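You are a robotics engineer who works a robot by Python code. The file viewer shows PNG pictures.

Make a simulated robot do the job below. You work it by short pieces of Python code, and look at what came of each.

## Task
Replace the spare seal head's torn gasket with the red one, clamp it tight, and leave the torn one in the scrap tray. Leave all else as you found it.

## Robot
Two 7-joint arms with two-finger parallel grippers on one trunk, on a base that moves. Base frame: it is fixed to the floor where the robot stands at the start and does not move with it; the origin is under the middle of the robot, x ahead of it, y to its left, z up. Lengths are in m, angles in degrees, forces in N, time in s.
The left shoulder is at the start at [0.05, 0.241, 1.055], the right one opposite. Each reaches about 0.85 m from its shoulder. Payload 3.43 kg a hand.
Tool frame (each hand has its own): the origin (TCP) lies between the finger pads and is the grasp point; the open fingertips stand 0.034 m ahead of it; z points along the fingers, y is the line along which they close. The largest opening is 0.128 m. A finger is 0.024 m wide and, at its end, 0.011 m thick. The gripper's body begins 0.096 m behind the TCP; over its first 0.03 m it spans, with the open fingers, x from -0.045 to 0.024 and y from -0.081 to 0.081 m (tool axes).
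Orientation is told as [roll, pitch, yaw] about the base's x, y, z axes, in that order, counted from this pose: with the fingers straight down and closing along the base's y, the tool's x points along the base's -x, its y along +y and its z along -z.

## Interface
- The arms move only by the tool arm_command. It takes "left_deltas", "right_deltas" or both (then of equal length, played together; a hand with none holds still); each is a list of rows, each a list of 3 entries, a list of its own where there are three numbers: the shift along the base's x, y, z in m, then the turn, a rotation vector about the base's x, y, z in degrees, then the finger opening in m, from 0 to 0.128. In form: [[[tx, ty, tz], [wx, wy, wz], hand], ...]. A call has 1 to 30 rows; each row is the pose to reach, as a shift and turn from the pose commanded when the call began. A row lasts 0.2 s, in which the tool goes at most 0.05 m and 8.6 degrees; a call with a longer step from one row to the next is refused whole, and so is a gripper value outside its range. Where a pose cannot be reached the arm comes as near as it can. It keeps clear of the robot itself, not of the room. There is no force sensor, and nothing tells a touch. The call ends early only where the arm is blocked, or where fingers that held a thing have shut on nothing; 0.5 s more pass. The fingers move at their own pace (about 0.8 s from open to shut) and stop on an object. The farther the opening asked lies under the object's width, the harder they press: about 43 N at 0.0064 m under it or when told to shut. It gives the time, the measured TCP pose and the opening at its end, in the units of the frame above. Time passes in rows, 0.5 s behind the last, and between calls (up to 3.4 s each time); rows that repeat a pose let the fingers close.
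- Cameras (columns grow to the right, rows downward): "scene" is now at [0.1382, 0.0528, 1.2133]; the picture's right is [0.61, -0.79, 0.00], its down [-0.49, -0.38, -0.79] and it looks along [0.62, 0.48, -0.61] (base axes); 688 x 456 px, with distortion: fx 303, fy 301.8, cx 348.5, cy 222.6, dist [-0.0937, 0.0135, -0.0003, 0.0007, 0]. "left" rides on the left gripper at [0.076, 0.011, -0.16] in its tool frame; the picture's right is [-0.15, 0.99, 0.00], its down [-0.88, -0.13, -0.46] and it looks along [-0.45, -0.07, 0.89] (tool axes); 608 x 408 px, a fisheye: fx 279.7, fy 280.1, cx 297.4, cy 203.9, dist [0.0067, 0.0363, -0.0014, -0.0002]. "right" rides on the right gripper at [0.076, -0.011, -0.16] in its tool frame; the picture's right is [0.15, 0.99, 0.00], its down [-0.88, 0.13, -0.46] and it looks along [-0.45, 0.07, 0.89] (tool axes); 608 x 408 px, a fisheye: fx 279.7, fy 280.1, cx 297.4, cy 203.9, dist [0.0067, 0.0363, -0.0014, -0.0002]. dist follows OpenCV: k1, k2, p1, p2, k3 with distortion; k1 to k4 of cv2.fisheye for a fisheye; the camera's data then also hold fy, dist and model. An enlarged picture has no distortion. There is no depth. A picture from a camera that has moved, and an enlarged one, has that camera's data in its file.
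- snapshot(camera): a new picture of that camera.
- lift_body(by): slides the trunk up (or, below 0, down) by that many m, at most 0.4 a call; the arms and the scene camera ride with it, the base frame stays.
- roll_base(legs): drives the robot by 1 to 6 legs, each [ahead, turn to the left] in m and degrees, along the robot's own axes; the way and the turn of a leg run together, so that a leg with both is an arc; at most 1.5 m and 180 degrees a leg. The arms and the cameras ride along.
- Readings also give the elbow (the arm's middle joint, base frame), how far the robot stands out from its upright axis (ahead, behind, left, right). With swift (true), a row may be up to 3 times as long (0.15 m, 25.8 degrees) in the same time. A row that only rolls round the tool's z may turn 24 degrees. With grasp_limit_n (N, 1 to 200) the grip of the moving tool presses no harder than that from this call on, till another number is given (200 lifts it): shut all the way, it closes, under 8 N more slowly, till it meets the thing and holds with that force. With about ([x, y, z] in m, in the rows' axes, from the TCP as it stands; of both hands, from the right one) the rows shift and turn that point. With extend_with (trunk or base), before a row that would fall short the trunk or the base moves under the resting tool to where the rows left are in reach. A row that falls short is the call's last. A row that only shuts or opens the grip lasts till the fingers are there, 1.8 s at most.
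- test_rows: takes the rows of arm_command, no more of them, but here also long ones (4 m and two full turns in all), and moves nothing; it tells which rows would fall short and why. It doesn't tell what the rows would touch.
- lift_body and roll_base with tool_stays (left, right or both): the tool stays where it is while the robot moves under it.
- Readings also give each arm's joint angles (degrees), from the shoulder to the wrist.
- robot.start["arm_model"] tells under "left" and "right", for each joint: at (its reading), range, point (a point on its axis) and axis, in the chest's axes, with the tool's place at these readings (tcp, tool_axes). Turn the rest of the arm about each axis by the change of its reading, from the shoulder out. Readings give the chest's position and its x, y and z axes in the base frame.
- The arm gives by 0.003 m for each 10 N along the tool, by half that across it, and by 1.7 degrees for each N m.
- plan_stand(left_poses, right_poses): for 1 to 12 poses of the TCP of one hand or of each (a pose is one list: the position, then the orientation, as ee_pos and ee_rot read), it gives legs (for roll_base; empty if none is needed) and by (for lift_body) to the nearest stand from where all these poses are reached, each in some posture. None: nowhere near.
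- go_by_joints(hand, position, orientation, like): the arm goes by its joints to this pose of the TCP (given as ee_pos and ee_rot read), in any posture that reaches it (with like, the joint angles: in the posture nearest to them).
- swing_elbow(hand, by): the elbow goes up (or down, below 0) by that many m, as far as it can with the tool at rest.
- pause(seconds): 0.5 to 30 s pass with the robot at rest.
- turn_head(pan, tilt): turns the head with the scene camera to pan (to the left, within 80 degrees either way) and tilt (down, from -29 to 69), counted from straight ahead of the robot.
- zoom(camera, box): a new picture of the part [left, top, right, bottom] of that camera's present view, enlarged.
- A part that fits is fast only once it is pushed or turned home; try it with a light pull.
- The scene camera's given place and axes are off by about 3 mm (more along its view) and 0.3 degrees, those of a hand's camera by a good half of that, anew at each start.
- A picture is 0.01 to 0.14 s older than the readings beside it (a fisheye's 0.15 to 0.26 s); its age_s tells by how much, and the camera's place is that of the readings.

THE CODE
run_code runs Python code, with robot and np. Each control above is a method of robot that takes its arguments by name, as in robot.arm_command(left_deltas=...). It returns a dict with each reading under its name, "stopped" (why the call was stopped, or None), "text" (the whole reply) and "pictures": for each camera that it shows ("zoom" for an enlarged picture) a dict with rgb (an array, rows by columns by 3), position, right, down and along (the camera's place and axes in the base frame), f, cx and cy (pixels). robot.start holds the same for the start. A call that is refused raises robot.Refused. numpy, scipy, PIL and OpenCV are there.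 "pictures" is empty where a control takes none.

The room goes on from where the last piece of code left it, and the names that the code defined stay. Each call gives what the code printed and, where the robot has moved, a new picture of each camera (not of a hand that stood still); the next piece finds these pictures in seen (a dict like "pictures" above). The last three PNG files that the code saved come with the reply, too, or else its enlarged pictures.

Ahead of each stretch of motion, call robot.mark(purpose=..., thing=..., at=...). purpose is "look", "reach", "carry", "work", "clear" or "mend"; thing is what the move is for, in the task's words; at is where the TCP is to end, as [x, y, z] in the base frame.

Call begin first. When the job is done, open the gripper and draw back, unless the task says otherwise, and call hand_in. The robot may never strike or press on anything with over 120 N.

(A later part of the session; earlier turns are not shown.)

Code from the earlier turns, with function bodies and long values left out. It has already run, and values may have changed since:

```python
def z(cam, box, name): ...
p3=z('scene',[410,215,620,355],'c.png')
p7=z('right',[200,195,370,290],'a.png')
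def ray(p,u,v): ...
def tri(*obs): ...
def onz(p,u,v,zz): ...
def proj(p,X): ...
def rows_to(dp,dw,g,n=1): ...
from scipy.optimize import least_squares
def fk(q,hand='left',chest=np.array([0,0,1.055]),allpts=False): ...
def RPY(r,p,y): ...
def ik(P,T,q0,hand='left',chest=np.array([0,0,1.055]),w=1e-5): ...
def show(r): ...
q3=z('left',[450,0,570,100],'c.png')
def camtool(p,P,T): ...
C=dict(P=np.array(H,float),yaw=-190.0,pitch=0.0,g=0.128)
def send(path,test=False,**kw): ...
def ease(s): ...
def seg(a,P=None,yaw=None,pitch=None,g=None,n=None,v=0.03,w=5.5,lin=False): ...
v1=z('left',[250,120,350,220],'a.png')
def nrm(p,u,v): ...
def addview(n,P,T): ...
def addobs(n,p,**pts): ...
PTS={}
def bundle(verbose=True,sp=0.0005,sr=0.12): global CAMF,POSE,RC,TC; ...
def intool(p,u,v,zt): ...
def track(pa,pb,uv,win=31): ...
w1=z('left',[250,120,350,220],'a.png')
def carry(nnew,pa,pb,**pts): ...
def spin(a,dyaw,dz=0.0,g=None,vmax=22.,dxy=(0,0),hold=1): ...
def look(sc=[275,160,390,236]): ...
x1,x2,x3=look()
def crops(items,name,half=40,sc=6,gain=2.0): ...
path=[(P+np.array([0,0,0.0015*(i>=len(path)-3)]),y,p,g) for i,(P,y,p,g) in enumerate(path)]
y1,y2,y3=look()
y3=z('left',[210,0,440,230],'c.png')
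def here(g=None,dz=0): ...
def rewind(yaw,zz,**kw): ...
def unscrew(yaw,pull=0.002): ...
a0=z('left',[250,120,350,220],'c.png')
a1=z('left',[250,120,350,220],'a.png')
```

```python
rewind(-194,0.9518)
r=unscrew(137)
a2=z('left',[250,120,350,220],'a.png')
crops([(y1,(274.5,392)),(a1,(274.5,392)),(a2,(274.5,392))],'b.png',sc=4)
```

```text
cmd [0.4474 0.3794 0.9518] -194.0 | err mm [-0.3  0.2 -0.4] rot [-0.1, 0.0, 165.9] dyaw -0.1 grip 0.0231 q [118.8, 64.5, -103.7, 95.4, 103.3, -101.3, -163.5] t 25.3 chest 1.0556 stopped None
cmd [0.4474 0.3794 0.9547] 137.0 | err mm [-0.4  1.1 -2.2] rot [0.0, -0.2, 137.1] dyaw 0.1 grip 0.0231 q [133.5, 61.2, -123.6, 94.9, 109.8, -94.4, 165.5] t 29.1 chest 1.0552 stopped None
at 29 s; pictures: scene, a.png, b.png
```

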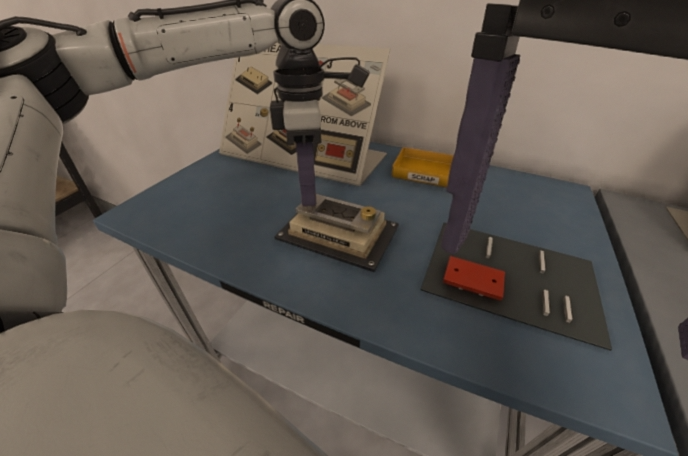

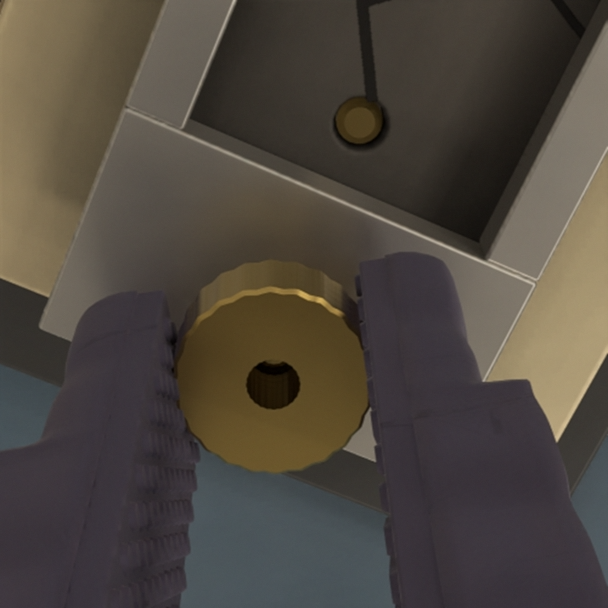

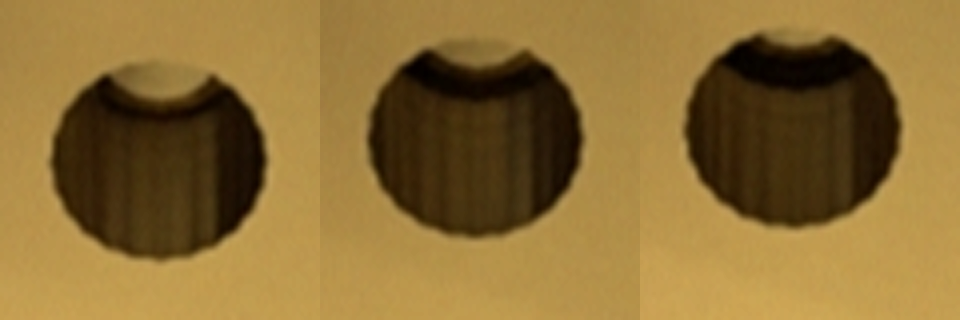

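```python
bundle()
for v in (397,392,386,384): print(v,intool(a2,274,v,0.0235))
```

```text
mount [ 0.93  1.61 -0.62] [-0.13 -0.02  0.08] sd [0.63 0.56 0.93] rms 1.4
L0 [ 0.07 -0.17  0.  ] [-0.05  0.01  0.04]
L1 [-0.06 -0.02  0.29] [-0.02  0.05  0.17]
L3 [ 0.38  0.05 -0.16] [ 0.01 -0.04  0.17]
L4 [-0.34  0.14 -0.1 ] [ 0.04 -0.02 -1.46]
L5 [-0.08 -0.1   0.07] [ 0.01 -0.01 -1.62]
S [ 0.6   1.16 -0.22] [-0.12  0.06 -0.06]
R [ 1.2   2.99 -3.19] [0.05 0.01 0.  ]
cFL [0.4724 0.397  0.9125] [0.4 0.3 1.3]
cFR [0.5028 0.2664 0.912 ] [0.6 0.6 1.3]
cNL [0.4173 0.3841 0.9119] [0.3 0.3 1.2]
cNR [0.4479 0.2536 0.9117] [0.5 0.6 1.2]
nL [0.4477 0.3793 0.9272] [0.3 0.3 1.2]
nR [0.4728 0.2713 0.9269] [0.5 0.5 1.2]
pL [0.4539 0.3524 0.9034] [0.3 0.3 1.2]
pR [0.4665 0.2983 0.9033] [0.5 0.4 1.3]
sFL [0.495  0.4208 0.871 ] [0.5 0.5 1.6]
sFR [0.5336 0.2551 0.8703] [0.8 0.7 1.5]
sNL [0.3867 0.3957 0.871 ] [0.4 0.4 1.4]
sNR [0.4257 0.23   0.8706] [0.6 0.7 1.4]
outliers []
397 [-0.0007 -0.0002  0.0235]
392 [-0.0001 -0.0001  0.0235]
386 [0.0007 0.     0.0235]
384 [0.001  0.0001 0.0235]
at 29 s; pictures: none, as the robot has not moved
```

```python
def pnp(obs,P0,yaw0,stilt=0.15,pitch=0):
    """obs: list of (picture, X, (u,v)) -> tool pose"""
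    def f(x):
        T=RPY(x[3],pitch+x[4],x[5]);o=x[:3]+T@TC;R=T@RC;res=[x[3:5]/stilt]
        for p,X,uv in obs:
            X=PTS[X] if isinstance(X,str) else np.array(X)
            xy,ff=nrm(p,*uv);d=R.T@(X-o);res.append((d[:2]/d[2]-xy)*ff)
        return np.concatenate(res)
    s=least_squares(f,np.r_[P0,0,0,yaw0],x_scale=[.001]*3+[.1]*3)
    print('pose',s.x[:3],s.x[3:].round(2),'rms',np.sqrt(np.mean(s.fun**2)).round(2))
    return s.x[:3],RPY(s.x[3],pitch+s.x[4],s.x[5])
pnp([(a0,'pL',(447,200)),(a0,'cFL',(69,217)),(a0,'cNL',(329,541)),(a0,'sNL',(324,594))],C['P'],-194)
pnp([(w1,'pL',(455.5,223)),(w1,'cFL',(77.3,217.5)),(w1,'cNL',(312.8,555.2)),(w1,'nL',(275.5,396.5))],C['P'],-190)
a3=z('left',[210,0,440,230],'c.png'); print(a3['age_s'],y3['age_s'],x3['age_s'],v1['age_s'])
uv=[(369,153),(312,260),(246,417),(285,68),(462,160),(512,155),(77,472)]
n=track(y3,a3,uv,21);print(n)
pnp([(a3,k,q) for k,q in zip(['nR','pR','pL','cFR','cNR','sNR','sFL'],n)],C['P'],137)
```

```text
pose [0.4469 0.3797 0.9512] [  -0.     -0.11 -193.8 ] rms 1.11
pose [0.448  0.3793 0.9498] [   0.03    0.   -189.93] rms 0.3
0.179 0.178 0.178 0.195
[[379.062  155.2521]
 [318.5218 259.649 ]
 [247.8774 413.7155]
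 [298.3141  67.4993]
 [470.0634 165.7861]
 [518.6169 162.9607]
 [ 76.5176 463.5037]]
pose [0.4468 0.3801 0.9528] [ -0.1   -0.06 135.2 ] rms 0.55
at 29 s; pictures: c.png
```

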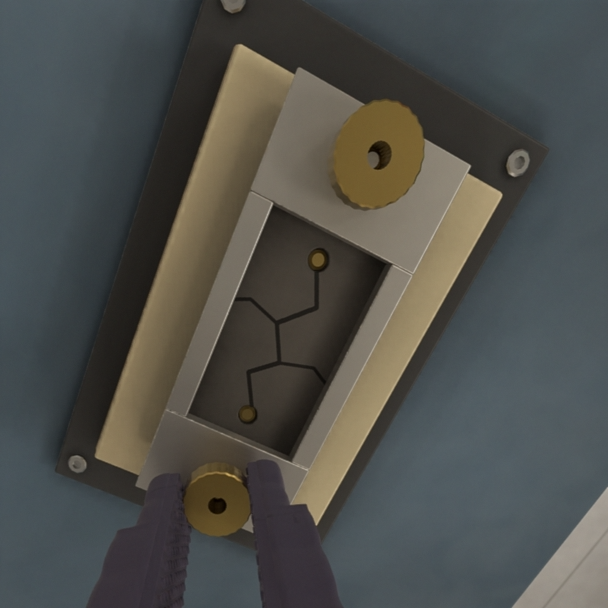

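```python
NL=PTS['nL'][:2].copy();NR=PTS['nR'][:2].copy()
def rewind(yaw,zz,xy=None,**kw):
    a=here(0.034);p=[a]+spin(a,yaw-C['yaw'],zz-C['P'][2],vmax=23.5,hold=0,dxy=(0,0) if xy is None else np.array(xy)-C['P'][:2])
    p.append(p[-1][:3]+(0.0,));return send(p,**kw)
rewind(-194,0.9526,NL)
r=unscrew(137)
a4=z('left',[250,120,350,220],'a.png')
crops([(a1,(274.5,392)),(a2,(274.5,392)),(a4,(274.5,392))],'b.png',sc=4)
a5=z('left',[210,0,440,230],'c.png')
n=track(y3,a5,uv,21)
pnp([(a5,k,q) for k,q in zip(['nR','pR','pL','cFR','cNR','sNR','sFL'],n)],C['P'],137)
```

```text
cmd [0.4477 0.3793 0.9526] -194.0 | err mm [ 0.6 -0.1  0.2] rot [0.0, -0.1, 165.7] dyaw -0.3 grip 0.0231 q [118.6, 64.1, -103.2, 94.9, 103.3, -101.6, -163.6] t 34.2 chest 1.0552 stopped None
cmd [0.4477 0.3793 0.9555] 137.0 | err mm [ 0.6 -0.2 -1.6] rot [-0.2, 0.0, 136.9] dyaw -0.1 grip 0.0231 q [132.9, 61.4, -122.3, 94.9, 109.5, -94.9, 165.6] t 38.0 chest 1.0548 stopped None
pose [0.4477 0.3791 0.9543] [ -0.1   -0.02 135.06] rms 0.53
at 38 s; pictures: scene, a.png, b.png, c.png
```

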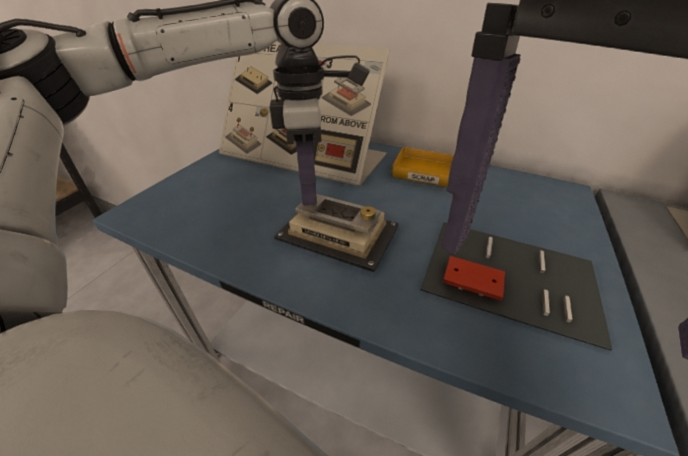

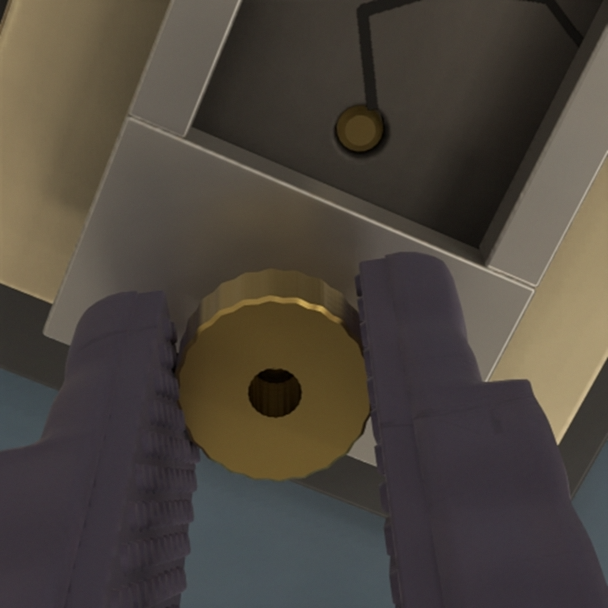

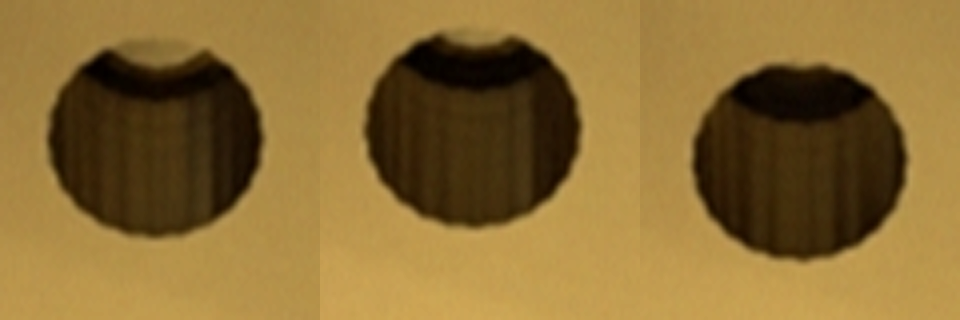

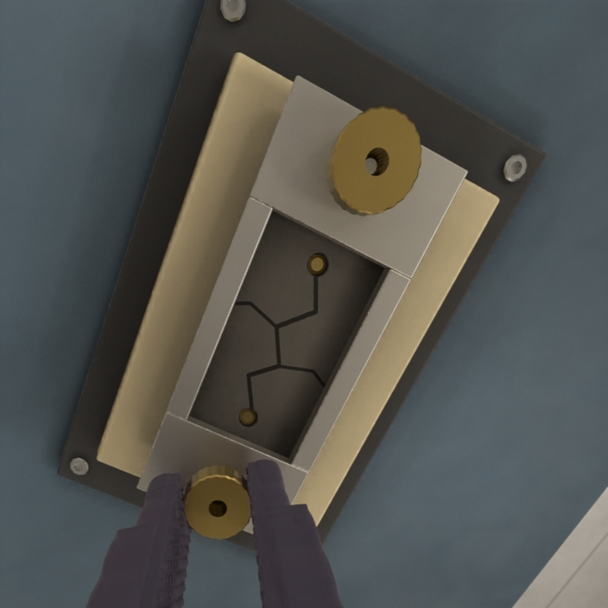

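```python
r=send([here(dz=0.002)]*2)
a4=z('left',[250,120,350,220],'a.png')
a5=z('left',[210,0,440,230],'c.png')
n=track(y3,a5,uv,21)
pnp([(a5,k,q) for k,q in zip(['nR','pR','pL','cFR','cNR','sNR','sFL'],n)],C['P'],137)
```

```text
cmd [0.4477 0.3793 0.9575] 137.0 | err mm [ 0.6 -0.2 -3.6] rot [0.0, -0.2, 137.2] dyaw 0.2 grip 0.0231 q [132.9, 61.4, -122.3, 95.0, 109.5, -94.9, 165.9] t 38.4 chest 1.0548 stopped None
pose [0.4478 0.3791 0.9544] [ -0.1   -0.   137.26] rms 0.53
at 38 s; pictures: scene, a.png, c.png
```

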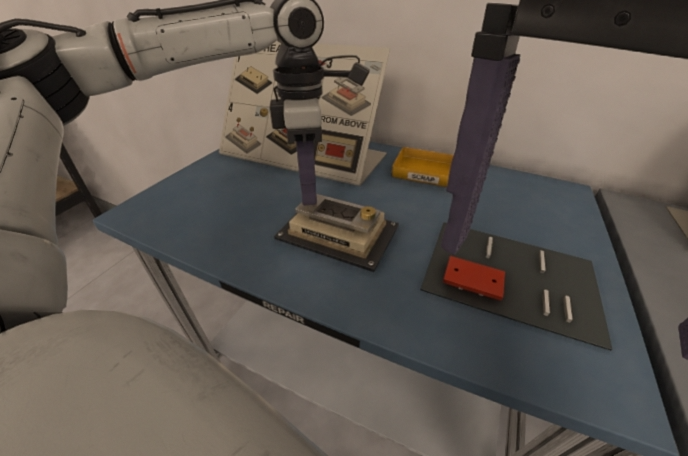

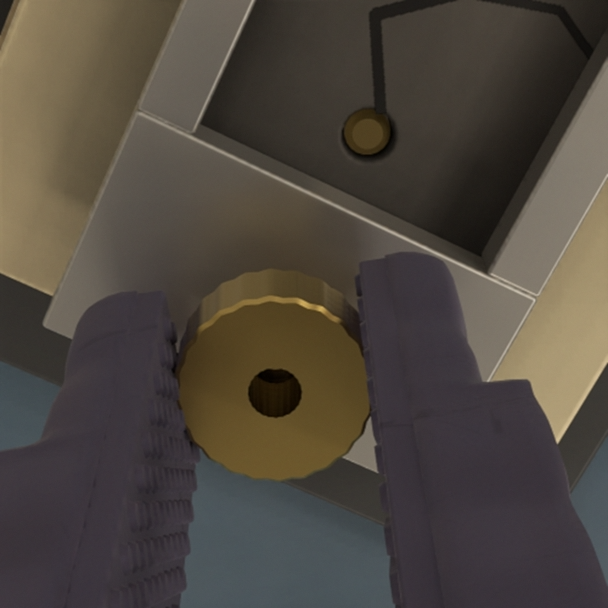

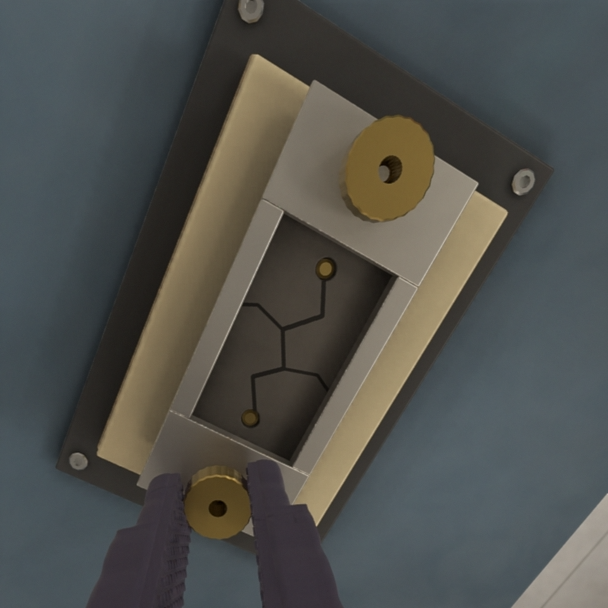

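```python
rewind(-194,0.9535,NL)
r=unscrew(137,0.003)
a4=z('left',[250,120,350,220],'a.png')
a5=z('left',[210,0,440,230],'c.png')
n=track(y3,a5,uv,21)
pnp([(a5,k,q) for k,q in zip(['nR','pR','pL','cFR','cNR','sNR','sFL'],n)],C['P'],137)
```

```text
cmd [0.4477 0.3793 0.9535] -194.0 | err mm [-0.1 -1.1 -0.6] rot [-0.1, 0.0, 166.0] dyaw 0.0 grip 0.0232 q [118.1, 64.3, -102.5, 94.9, 103.1, -101.8, -163.5] t 44.0 chest 1.0554 stopped None
cmd [0.4477 0.3793 0.9574] 137.0 | err mm [-0.1  1.1  0.3] rot [0.2, -0.1, 136.9] dyaw -0.1 grip 0.0232 q [132.8, 61.2, -122.0, 94.3, 109.8, -95.4, 165.3] t 48.0 chest 1.0554 stopped None
pose [0.4476 0.379  0.9574] [ -0.03  -0.01 137.19] rms 0.44
at 48 s; pictures: scene, a.png, c.png
```

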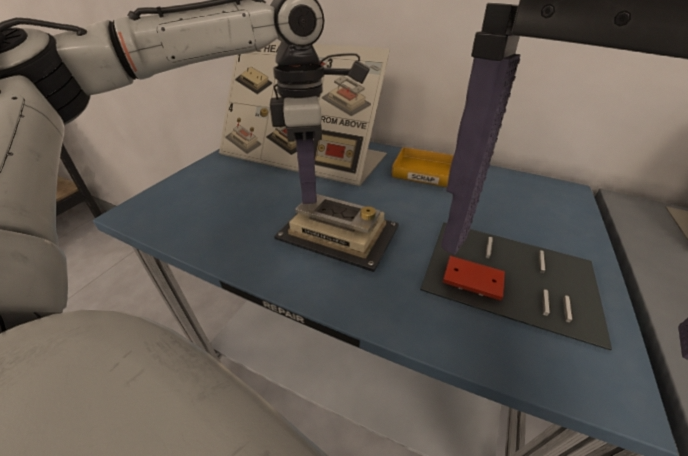

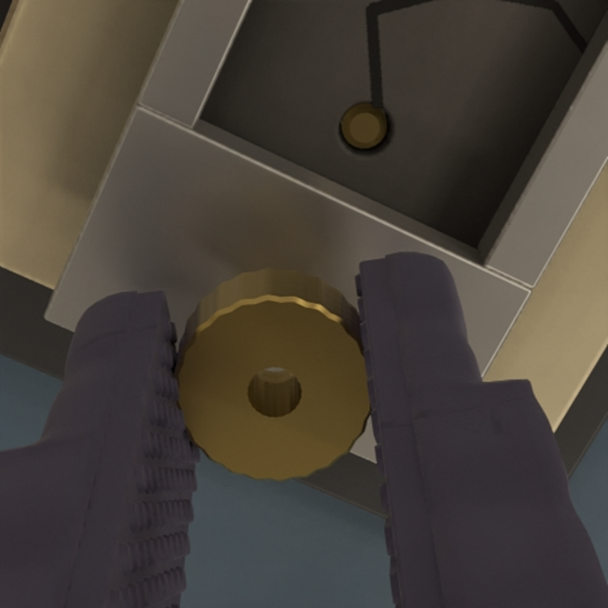

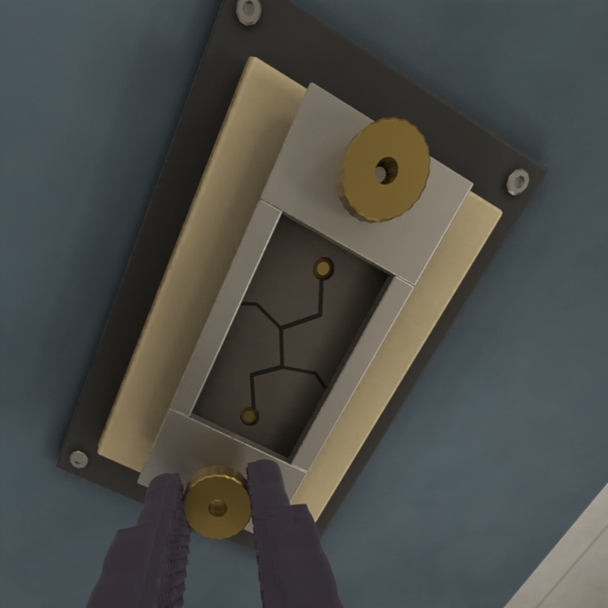

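```python
addobs('S',p3,gL=(137,164),gR=(253,200),gFL=(119,124),gFR=(287,172),gNL=(99,193),gNR=(281,249),mNL=(33,220),mNR=(655,428),mFL=(100,25),mFR=(571,145))
addobs('R',p7,gL=(484,291),gR=(371,299),gFL=(512,333),gFR=(349,344),gNL=(512,244),gNR=(340,255),mNL=(562,192),mNR=(45,228))
addobs('L1',q3,gL=(144,522),gR=(222,476),gFL=(119,498),gFR=(239,425),gNL=(132,565),gNR=(245,501),mFL=(32,372),mNL=(93,601),mFR=(490,29))
for k in 'gL gR gFL gFR gNL gNR mNL mNR mFL mFR'.split(): PTS[k]=np.array([0.5,0.08,0.87])
bundle()
O=(PTS['nL']+PTS['nR'])/2;V=PTS['nL']-PTS['nR'];V[2]=0;print('spacing',np.linalg.norm(V));V/=np.linalg.norm(V);U=np.array([V[1],-V[0],0]);TH=np.degrees(np.arctan2(U[1],U[0]));print(O,TH)
def W(u,v,zz): return np.r_[(O+u*U+v*V)[:2],zz]
def flow(via,yaw=None,pitch=None,g=None,v=0.032,wmax=8.3,hold=2,turn=(0.1,0.9),grip=(0.2,0.8),n=None):
    pts=np.array([C['P']]+[np.array(x,float) for x in via])
    # round the corners
    q=[pts[0]]
    for i in range(1,len(pts)-1):
        a,b,c=pts[i-1:i+2];la,lc=np.linalg.norm(a-b),np.linalg.norm(c-b)
        ra=min(0.03,la*0.45);rc=min(0.03,lc*0.45);A=b+(a-b)/la*ra;Cc=b+(c-b)/lc*rc
        q+=[(1-t)**2*A+2*t*(1-t)*b+t*t*Cc for t in np.linspace(0,1,9)]
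    q=np.array(q+[pts[-1]]);L=np.r_[0,np.cumsum(np.linalg.norm(np.diff(q,axis=0),axis=1))]
    yaw=C['yaw'] if yaw is None else yaw;pitch=C['pitch'] if pitch is None else pitch;g=C['g'] if g is None else g
    N=n or max(4,int(np.ceil(L[-1]*1.5/v)))
    while True:
        out=[]
        for i in range(1,N+1):
            t=i/N;s=ease(t)*L[-1];P=np.array([np.interp(s,L,q[:,k]) for k in range(3)])
            a=np.clip((t-turn[0])/(turn[1]-turn[0]),0,1);a=0.6*a+0.4*ease(a);b=np.clip((t-grip[0])/(grip[1]-grip[0]),0,1)
            out.append((P,C['yaw']+(yaw-C['yaw'])*a,C['pitch']+(pitch-C['pitch'])*a,C['g']+(g-C['g'])*b))
        dw=np.hypot(np.diff([C['yaw']]+[o[1] for o in out]),np.diff([C['pitch']]+[o[2] for o in out]))
        if dw.max()<=wmax: break
        N+=1
    return out+[out[-1]]*hold
SP1=W(0.090,-0.196,0);SP2=W(0.040,-0.196,0);print(SP1,SP2)
path=flow([np.r_[NL,0.99],np.r_[SP1[:2],0.97],np.r_[SP1[:2],0.915]],yaw=TH,v=0.04)
print(len(path));print(np.array([np.r_[p[0],p[1]] for p in path]));print(send(path,test=True))
```

```text
mount [ 0.93  1.74 -0.64] [-0.11 -0.02  0.12] sd [0.62 0.54 0.93] rms 1.26
L0 [ 0.06 -0.13  0.01] [-0.05  0.01  0.05]
L1 [-0.07 -0.06  0.28] [-0.01  0.05  0.13]
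L3 [ 0.38  0.07 -0.15] [ 0.01 -0.04  0.14]
L4 [-0.36  0.12 -0.1 ] [ 0.04 -0.02 -1.46]
L5 [-0.06 -0.1   0.06] [ 0.01 -0.01 -1.63]
S [ 0.26  1.07 -0.19] [-0.13  0.03 -0.06]
R [ 2.35  3.62 -3.21] [-0.    0.06  0.08]
cFL [0.4725 0.397  0.9125] [0.4 0.3 1.3]
cFR [0.5027 0.2663 0.9121] [0.6 0.5 1.3]
cNL [0.4173 0.3842 0.9118] [0.3 0.3 1.2]
cNR [0.4478 0.2536 0.9118] [0.5 0.6 1.2]
gFL [0.5061 0.1345 0.88  ] [1.1 1.  1.6]
gFR [0.5242 0.0536 0.8806] [1.3 1.3 1.7]
gL [0.4833 0.1153 0.88  ] [1.1 1.1 1.6]
gNL [0.4546 0.1229 0.8792] [1.  1.  1.6]
gNR [0.4729 0.0418 0.8802] [1.3 1.3 1.7]
gR [0.4958 0.0609 0.88  ] [1.2 1.3 1.6]
mFL [0.6028 0.1843 0.8638] [1.2 1.  1.8]
mFR [ 0.6619 -0.0652  0.8629] [2. 2. 2.]
mNL [0.4317 0.145  0.8636] [1.  1.  1.7]
mNR [ 0.4869 -0.1034  0.8666] [2.9 2.3 3.3]
nL [0.4477 0.3793 0.9271] [0.3 0.3 1.2]
nR [0.4727 0.2713 0.927 ] [0.5 0.5 1.2]
pL [0.4539 0.3523 0.9034] [0.3 0.3 1.2]
pR [0.4664 0.2982 0.9033] [0.4 0.4 1.3]
sFL [0.495  0.4208 0.8709] [0.5 0.5 1.6]
sFR [0.5335 0.2551 0.8705] [0.8 0.7 1.4]
sNL [0.3867 0.3957 0.8709] [0.4 0.4 1.4]
sNR [0.4256 0.23   0.8706] [0.6 0.6 1.4]
outliers []
spacing 0.11085854630704668
[0.4602 0.3253 0.927 ] 13.035898168771743
[0.5921 0.1546 0.    ] [0.5434 0.1434 0.    ]
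25
[[  0.4477   0.3793   0.9593 137.    ]
 [  0.4477   0.3793   0.9646 137.    ]
 [  0.4477   0.3793   0.9732 133.9605]
 [  0.4497   0.3762   0.9834 128.9365]
 [  0.4567   0.3654   0.9878 123.196 ]
 [  0.4653   0.3519   0.9876 116.8347]
 [  0.4749   0.3369   0.9862 109.948 ]
 [  0.4853   0.3207   0.9848 102.6315]
 [  0.4964   0.3035   0.9833  94.9807]
 [  0.5079   0.2856   0.9817  87.0911]
 [  0.5197   0.2673   0.98    79.0583]
 [  0.5316   0.2488   0.9784  70.9776]
 [  0.5433   0.2305   0.9768  62.9448]
 [  0.5548   0.2126   0.9752  55.0552]
 [  0.5659   0.1954   0.9736  47.4043]
 [  0.5763   0.1792   0.9721  40.0879]
 [  0.5856   0.1648   0.9676  33.2012]
 [  0.5911   0.1561   0.9557  26.8399]
 [  0.5921   0.1546   0.9421  21.0994]
 [  0.5921   0.1546   0.9307  16.0753]
 [  0.5921   0.1546   0.9222  13.0359]
 [  0.5921   0.1546   0.9169  13.0359]
 [  0.5921   0.1546   0.915   13.0359]
 [  0.5921   0.1546   0.915   13.0359]
 [  0.5921   0.1546   0.915   13.0359]]
every row is in reach
at 48 s; pictures: scene
```

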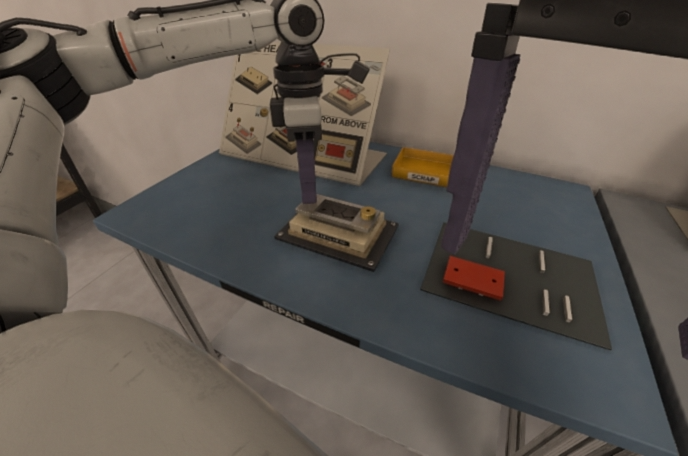

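```python
robot.mark(purpose='carry',thing='left clamp nut, to the parts mat',at=[float(SP1[0]),float(SP1[1]),0.900])
path=flow([np.r_[NL,0.99],np.r_[SP1[:2],0.965],np.r_[SP1[:2],0.908]],yaw=TH,v=0.04,turn=(0.05,0.88))
r=send(path)
m1=z('left',[250,120,350,220],'a.png')
m2=z('left',[100,0,400,270],'b.png')
m3=z('scene',[285,180,385,246],'c.png')
```

```text
cmd [0.5921 0.1546 0.908 ] 13.035898168771737 | err mm [ 0.4 -0.1  0. ] rot [0.0, 0.0, 13.1] dyaw 0.06 grip 0.0232 q [107.3, 17.7, -107.2, 56.6, 110.1, -89.6, 49.4] t 52.9 chest 1.0551 stopped None
at 53 s; pictures: scene, left, a.png, b.png, c.png
```

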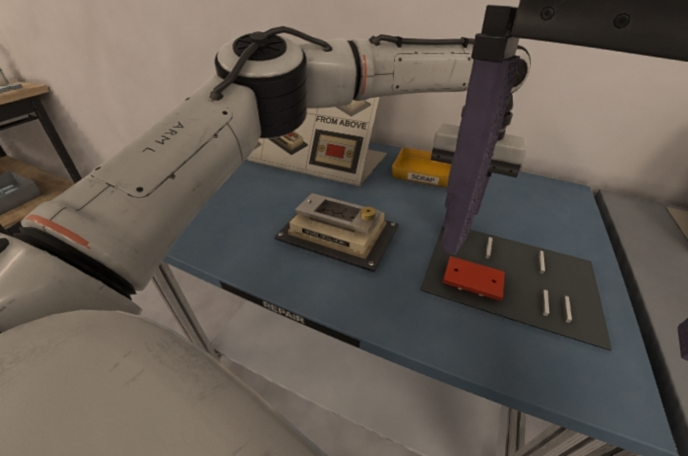

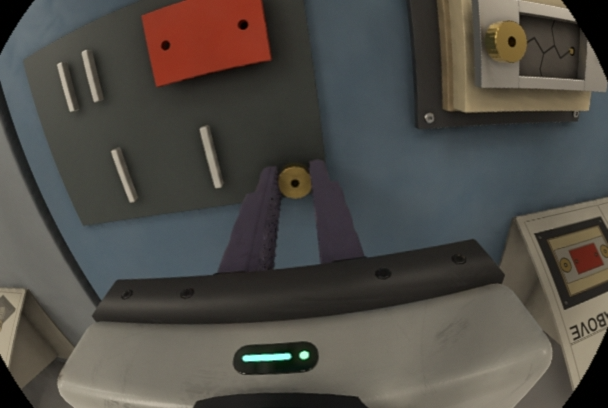

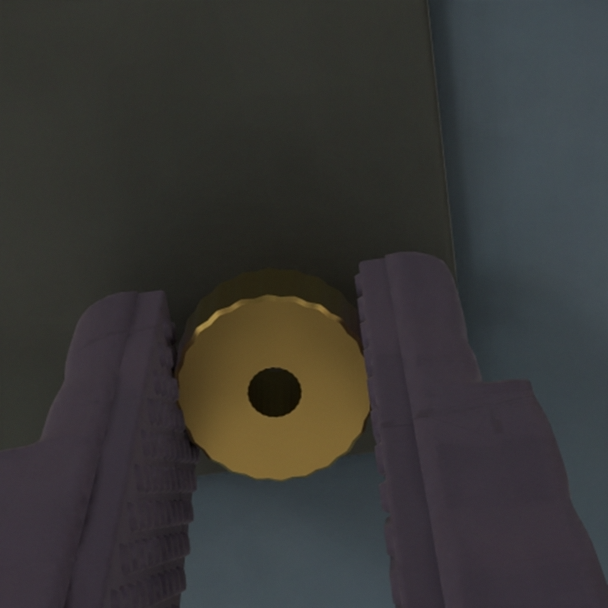

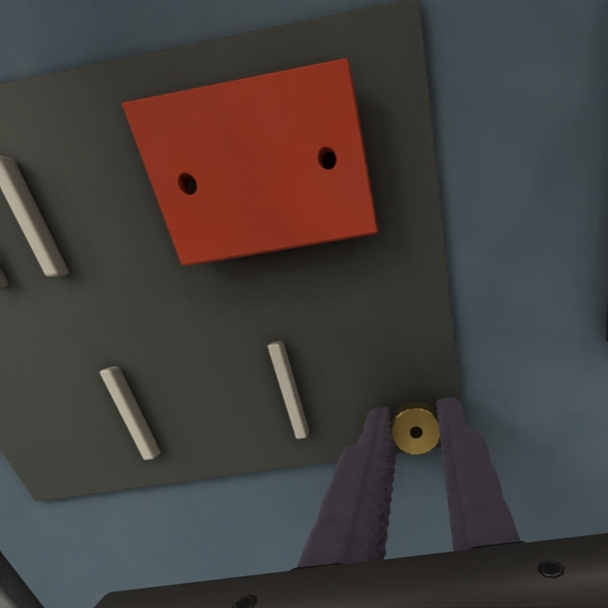

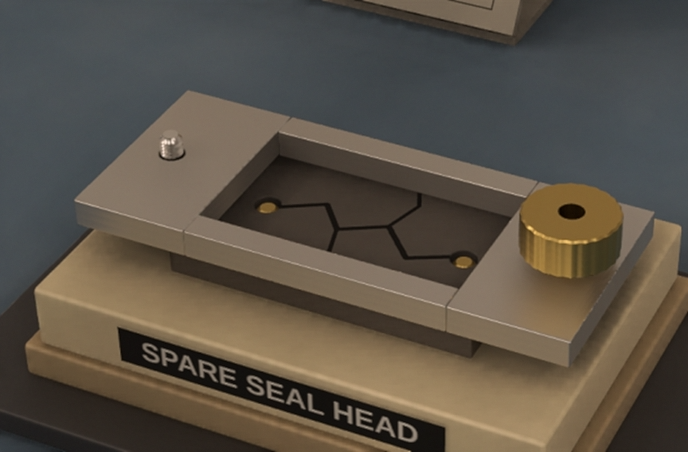

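```python
m4=z('left',[400,0,600,140],'a.png')
addview('L6',C['P'],RPY(0,0,C['yaw']))
addobs('L6',m2,gL=(327,158),gR=(187,184),gNL=(347,59),gNR=(122,103),mNL=(419,0),mFR=(36,500),rAn=(275,344),rAf=(302,437),rBn=(106,371),rBf=(148,459))
addobs('S',p3,rAn=(234,123),rAf=(241,70),rBn=(406,171),rBf=(403,111))
for k in 'rAn rAf rBn rBf'.split(): PTS[k]=np.array([0.58,0.05,0.87])
crops([(m2,(372,228)),(m2,(185,260))],'b.png',half=30,sc=8,gain=1.5)
bundle()
```

```text
mount [ 1.38  1.87 -0.8 ] [-0.1   0.01  0.07] sd [0.57 0.47 0.95] rms 1.21
L0 [-0.01 -0.23  0.12] [-0.07 -0.    0.03]
L1 [-0.05 -0.07  0.73] [-0.03  0.03  0.14]
L3 [ 0.53  0.03 -0.26] [ 0.   -0.05  0.14]
L4 [-0.15 -0.03 -0.12] [ 0.04 -0.02 -1.45]
L5 [ 0.11 -0.12 -0.08] [ 0.01 -0.02 -1.63]
L6 [-0.3   0.54 -0.1 ] [0.01 0.01 0.01]
S [-1.76 -0.47  1.05] [-0.21  0.04 -0.1 ]
R [ 1.14  1.33 -1.64] [-0.06  0.08  0.08]
cFL [0.4728 0.397  0.9112] [0.3 0.3 1.2]
cFR [0.5033 0.2656 0.9108] [0.4 0.4 1.2]
cNL [0.4173 0.3841 0.9105] [0.3 0.3 1.1]
cNR [0.4481 0.2527 0.9105] [0.4 0.4 1.2]
gFL [0.5069 0.1328 0.8784] [0.8 0.8 1.4]
gFR [0.5253 0.0512 0.879 ] [1.  1.  1.5]
gL [0.484  0.1133 0.8784] [0.6 0.8 1.4]
gNL [0.4551 0.1209 0.8776] [0.6 0.7 1.3]
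gNR [0.4738 0.0394 0.8783] [0.7 0.9 1.3]
gR [0.4967 0.0586 0.8784] [0.7 0.9 1.4]
mFL [0.6042 0.1829 0.862 ] [0.9 0.8 1.7]
mFR [ 0.664  -0.0687  0.8609] [1.4 1.6 1.7]
mNL [0.4322 0.1437 0.8616] [0.6 0.7 1.3]
mNR [ 0.4875 -0.107   0.8652] [2.6 1.8 3.3]
nL [0.4479 0.3792 0.926 ] [0.3 0.3 1.1]
nR [0.4731 0.2706 0.9258] [0.4 0.4 1.1]
pL [0.4542 0.3521 0.902 ] [0.3 0.3 1.2]
pR [0.4668 0.2977 0.902 ] [0.3 0.3 1.2]
rAf [0.6052 0.0953 0.8694] [1.3 0.9 1.9]
rAn [0.5576 0.0845 0.8686] [0.9 0.9 1.7]
rBf [0.6243 0.0116 0.8704] [1.4 1.3 1.8]
rBn [0.577 0.001 0.869] [1.2 1.3 1.7]
sFL [0.4955 0.421  0.8694] [0.4 0.4 1.5]
sFR [0.5344 0.2542 0.8689] [0.6 0.5 1.3]
sNL [0.3866 0.3956 0.8694] [0.4 0.4 1.3]
sNR [0.4258 0.2289 0.869 ] [0.4 0.5 1.2]
outliers []
at 53 s; pictures: a.png, b.png
```

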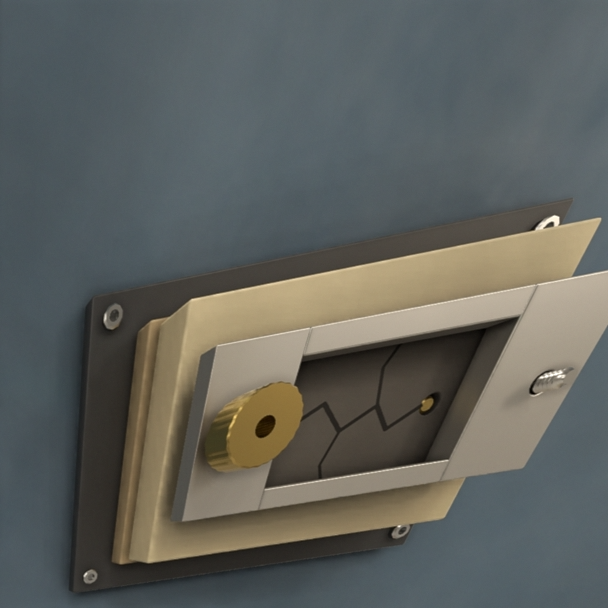

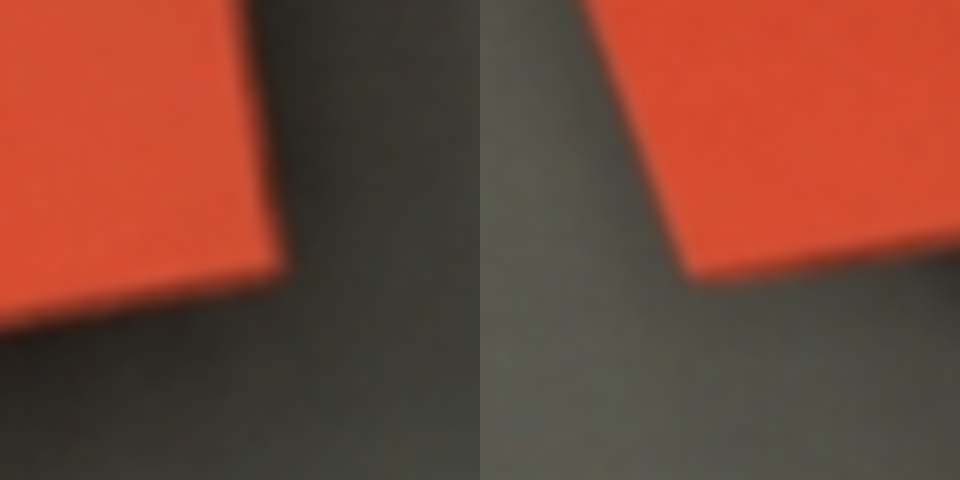

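```python
addobs('L6',m2,gFL=(377.5,232),gFR=(181,264.5))
addobs('L6',m4,nR=(265,426),sNR=(113,317),sFR=(90,577),cNR=(216,345),cFR=(184,521),cFL=(524,468),pL=(428,405))
bundle()
r=send(seg(C,P=np.r_[SP1[:2],0.8985],n=4)+[(np.r_[SP1[:2],0.8985],TH,0,0)])
m5=z('left',[250,120,350,220],'a.png')
m6=z('left',[100,0,400,270],'b.png')
ks=['gL','gR','gNL','gNR','gFL','gFR','mFR'];n=track(m2,m6,[(327,158),(187,184),(347,59),(122,103),(377.5,232),(181,264.5),(36,500)],21)
pnp([(m6,k,q) for k,q in zip(ks,n)],C['P'],TH)
```

```text
mount [ 1.54  1.84 -0.96] [-0.11  0.02  0.06] sd [0.49 0.45 0.97] rms 1.21
L0 [-0.05 -0.24  0.13] [-0.07  0.    0.01]
L1 [-0.03 -0.09  0.72] [-0.02  0.05  0.09]
L3 [ 0.54  0.03 -0.41] [ 0.01 -0.05  0.1 ]
L4 [-0.11 -0.02 -0.15] [ 0.05 -0.02 -1.5 ]
L5 [ 0.13 -0.09 -0.19] [ 0.01 -0.02 -1.69]
L6 [-0.36  0.61  0.13] [0.02 0.03 0.09]
S [-2.2  -1.13  0.62] [-0.18 -0.   -0.08]
R [ 0.93  1.2  -1.59] [-0.08  0.09  0.06]
cFL [0.4729 0.397  0.9108] [0.3 0.3 1.2]
cFR [0.5034 0.2654 0.9106] [0.4 0.4 1.2]
cNL [0.4173 0.3841 0.9101] [0.3 0.3 1.1]
cNR [0.448  0.2524 0.91  ] [0.4 0.4 1.2]
gFL [0.5069 0.1326 0.8781] [0.6 0.7 1.4]
gFR [0.5254 0.0509 0.8786] [0.8 1.  1.4]
gL [0.4838 0.113  0.8783] [0.6 0.7 1.3]
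gNL [0.4547 0.1206 0.8776] [0.6 0.7 1.3]
gNR [0.4736 0.0391 0.8782] [0.7 0.9 1.3]
gR [0.4966 0.0583 0.8782] [0.7 0.9 1.3]
mFL [0.6043 0.1826 0.8618] [0.9 0.8 1.6]
mFR [ 0.6641 -0.069   0.8608] [1.4 1.6 1.7]
mNL [0.4318 0.1433 0.8616] [0.6 0.7 1.3]
mNR [ 0.4875 -0.1074  0.8649] [2.6 1.8 3.2]
nL [0.4479 0.3792 0.9256] [0.3 0.3 1.1]
nR [0.4731 0.2703 0.9255] [0.3 0.4 1.1]
pL [0.4542 0.352  0.9017] [0.3 0.3 1.2]
pR [0.4668 0.2975 0.9016] [0.3 0.3 1.2]
rAf [0.6054 0.0951 0.869 ] [1.3 0.9 1.9]
rAn [0.5576 0.0843 0.8683] [0.9 0.9 1.6]
rBf [0.6246 0.0113 0.87  ] [1.4 1.3 1.8]
rBn [0.5771 0.0006 0.8687] [1.2 1.3 1.7]
sFL [0.4956 0.421  0.8689] [0.4 0.4 1.4]
sFR [0.5345 0.2539 0.8685] [0.5 0.5 1.3]
sNL [0.3865 0.3957 0.869 ] [0.4 0.4 1.3]
sNR [0.4257 0.2286 0.8685] [0.4 0.5 1.2]
outliers [('L0', 'cNR', array([-2.6,  0.9]))]
cmd [0.5921 0.1546 0.8985] 13.035898168771743 | err mm [0.7 1.  3.2] rot [-0.1, -0.2, 13.2] dyaw 0.16 grip 0.0232 q [106.7, 18.2, -107.1, 57.4, 109.6, -88.7, 49.8] t 54.0 chest 1.0553 stopped None
pose [0.5916 0.1555 0.9024] [-0.09 -0.1  13.11] rms 0.48
at 54 s; pictures: scene, left, a.png, b.png
```

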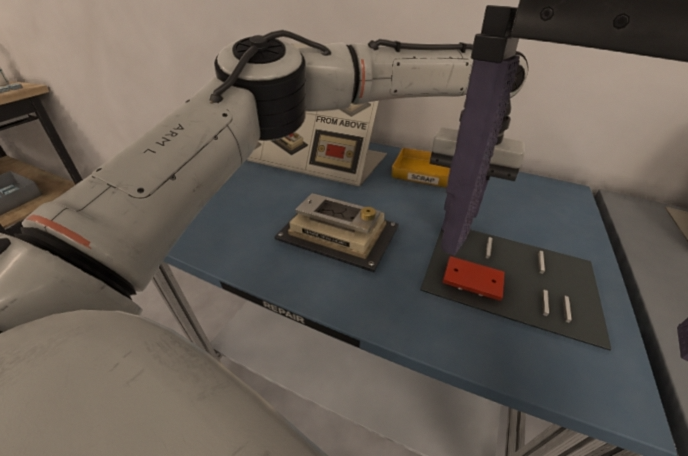

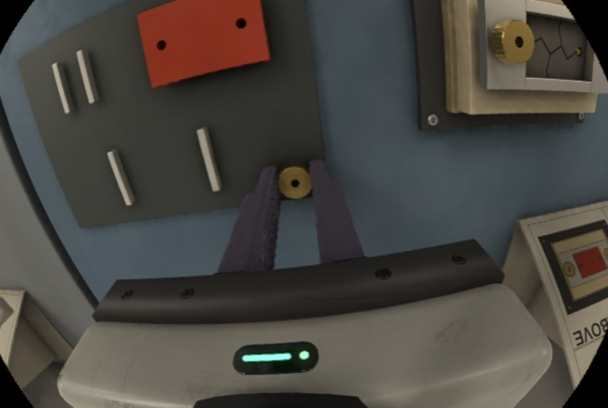

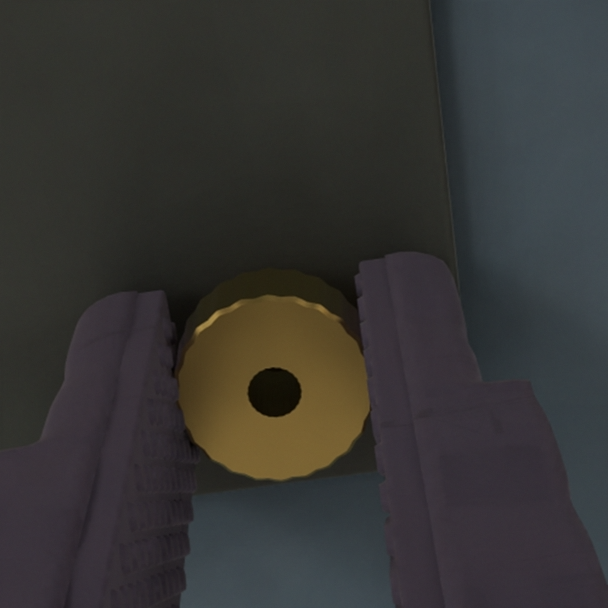

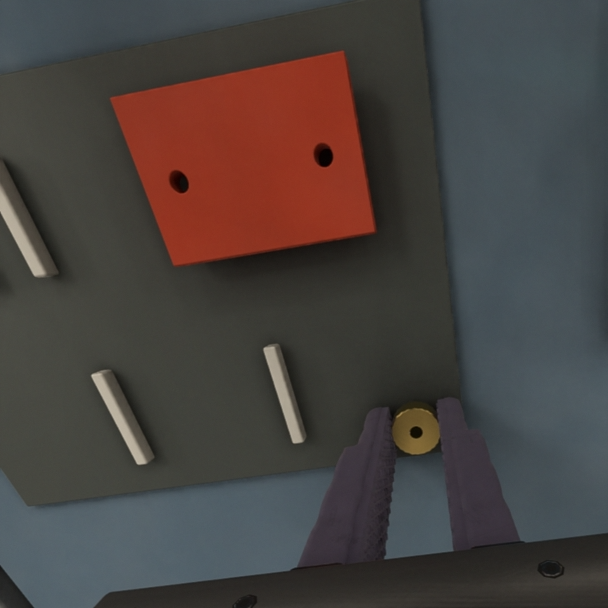

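```python
def flow(via,yaw=None,pitch=None,g=None,v=0.04,wmax=8.5,hold=2,turn=(0.0,1.0),grip=(0.2,0.8),n=None,start=None):
    S=dict(C) if start is None else dict(zip(('P','yaw','pitch','g'),start))
    pts=np.array([S['P']]+[np.array(x,float) for x in via]);q=[pts[0]]
    for i in range(1,len(pts)-1):
        a,b,c=pts[i-1:i+2];la,lc=np.linalg.norm(a-b),np.linalg.norm(c-b)
        ra=min(0.03,la*0.45);rc=min(0.03,lc*0.45);A=b+(a-b)/la*ra;Cc=b+(c-b)/lc*rc
        q+=[(1-t)**2*A+2*t*(1-t)*b+t*t*Cc for t in np.linspace(0,1,9)]
    q=np.array(q+[pts[-1]]);L=np.r_[0,np.cumsum(np.linalg.norm(np.diff(q,axis=0),axis=1))]
    yaw=S['yaw'] if yaw is None else yaw;pitch=S['pitch'] if pitch is None else pitch;g=S['g'] if g is None else g
    N=n or max(4,int(np.ceil(L[-1]*1.5/v)))
    def trap(a,k=0.08): return (a*a/(2*k) if a<k else 1-k-(1-a)**2/(2*k) if a>1-k else a-k/2)/(1-k)
    while True:
        out=[]
        for i in range(1,N+1):
            t=i/N;s=ease(t)*L[-1];P=np.array([np.interp(s,L,q[:,k]) for k in range(3)])
            a=trap(np.clip((t-turn[0])/(turn[1]-turn[0]),0,1));b=np.clip((t-grip[0])/(grip[1]-grip[0]),0,1)
            out.append((P,S['yaw']+(yaw-S['yaw'])*a,S['pitch']+(pitch-S['pitch'])*a,S['g']+(g-S['g'])*b))
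        dw=np.hypot(np.diff([S['yaw']]+[o[1] for o in out]),np.diff([S['pitch']]+[o[2] for o in out]))
        if dw.max()<=wmax: break
        N+=1
    return out+[out[-1]]*hold
NR=np.array([0.4729,0.2707])
robot.mark(purpose='clear',thing='left clamp nut on the mat',at=[float(SP1[0]),float(SP1[1]),0.9018])
a=(np.r_[SP1[:2],0.9018],TH,0,0)
send([a,a[:3]+(0.036,)])
m7=z('left',[250,120,350,220],'a.png')
robot.mark(purpose='reach',thing='right clamp nut of the spare seal head',at=[0.4729,0.2707,0.9505])
path=flow([np.r_[SP1[:2],0.96],np.r_[NR,0.995],np.r_[NR,0.9505]],yaw=-203,hold=1)
print(len(path),send(path,test=True))
r=send(path)
n1=z('left',[250,120,350,220],'b.png')
n2=z('left',[130,40,400,290],'c.png')
```

```text
cmd [0.5921 0.1546 0.9018] 13.035898168771743 | err mm [ 0.8  1.1 -0.2] rot [0.0, -0.1, 13.2] dyaw 0.16 grip 0.0366 q [106.7, 18.2, -107.0, 57.3, 109.6, -88.9, 49.8] t 54.9 chest 1.0551 stopped None
29 every row is in reach
cmd [0.4729 0.2707 0.9505] -203.0 | err mm [ 0.6 -2.8 -0.3] rot [0.0, 0.0, 156.8] dyaw -0.2 grip 0.0366 q [107.8, 50.0, -90.7, 94.6, 102.6, -101.8, -157.3] t 60.9 chest 1.055 stopped None
at 61 s; pictures: scene, left, a.png, b.png, c.png
```

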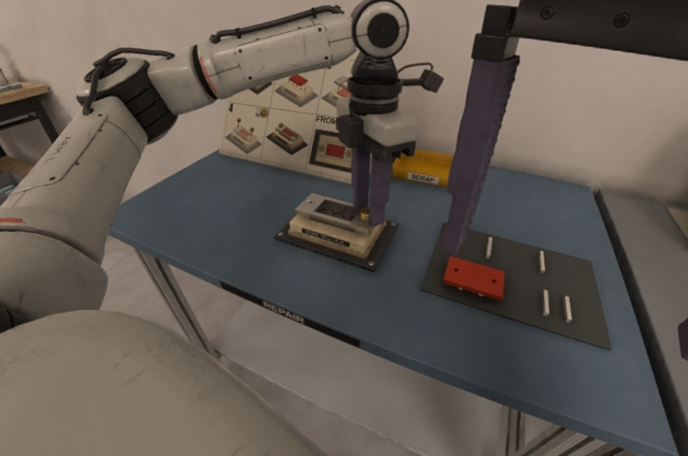

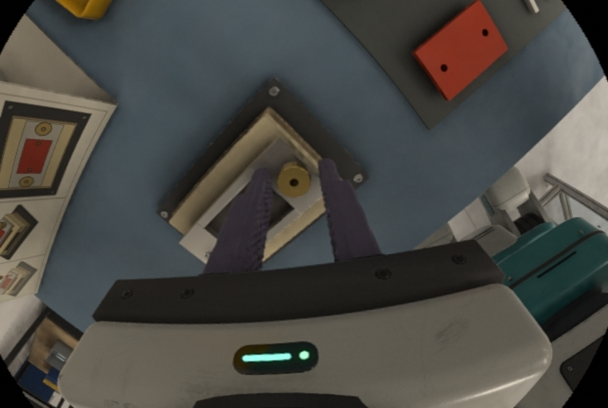

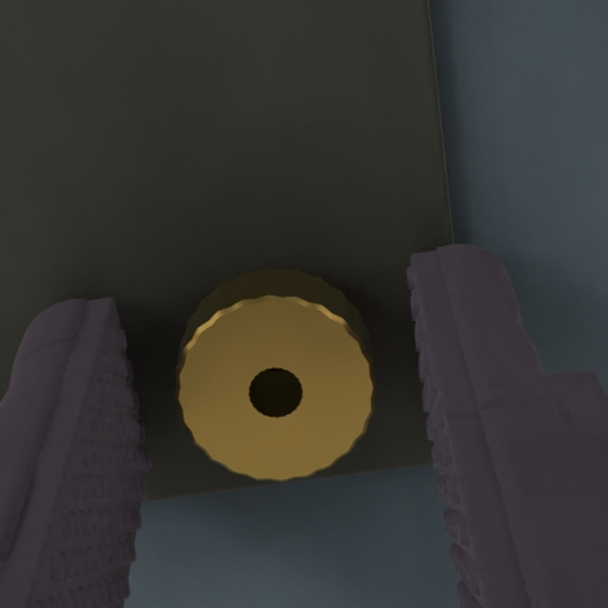

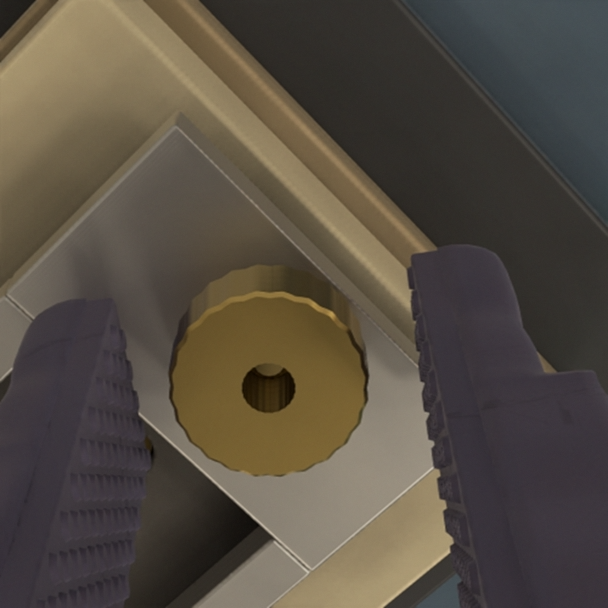

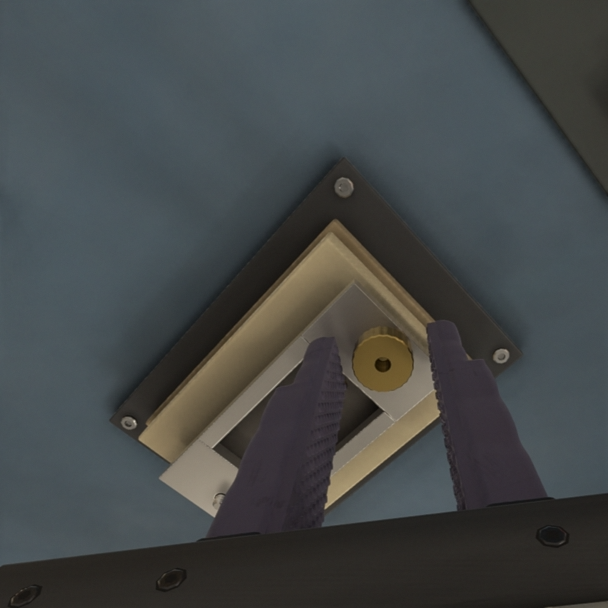

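```python
NR=np.array([0.4733,0.2710])
send([(np.r_[NR,0.950],-208,0,0.031),(np.r_[NR,0.950],-208,0,0.0)])
n3=z('left',[250,120,350,220],'a.png')
robot.mark(purpose='work',thing='unscrew the right clamp nut',at=[0.4733,0.2710,0.957])
r=send(spin(C,330,0.0009,vmax=23.5,hold=0))
n4=z('left',[250,120,350,220],'b.png')
crops([(n3,(274.5,392)),(n4,(274.5,392))],'c.png',sc=4)
```

```text
cmd [0.4733 0.271  0.95  ] -208.0 | err mm [-0.6 -0.9 -0.2] rot [-0.1, 0.1, 152.1] dyaw 0.1 grip 0.0232 q [107.3, 50.0, -90.2, 94.4, 102.3, -102.0, -162.3] t 61.8 chest 1.055 stopped None
cmd [0.4733 0.271  0.9509] 122.0 | err mm [-0.3 -1.3 -0.9] rot [0.1, 0.1, 122.2] dyaw 0.2 grip 0.0232 q [124.5, 47.6, -114.3, 94.4, 112.7, -90.7, 164.2] t 65.6 chest 1.0556 stopped None
at 66 s; pictures: scene, left, a.png, b.png, c.png
```

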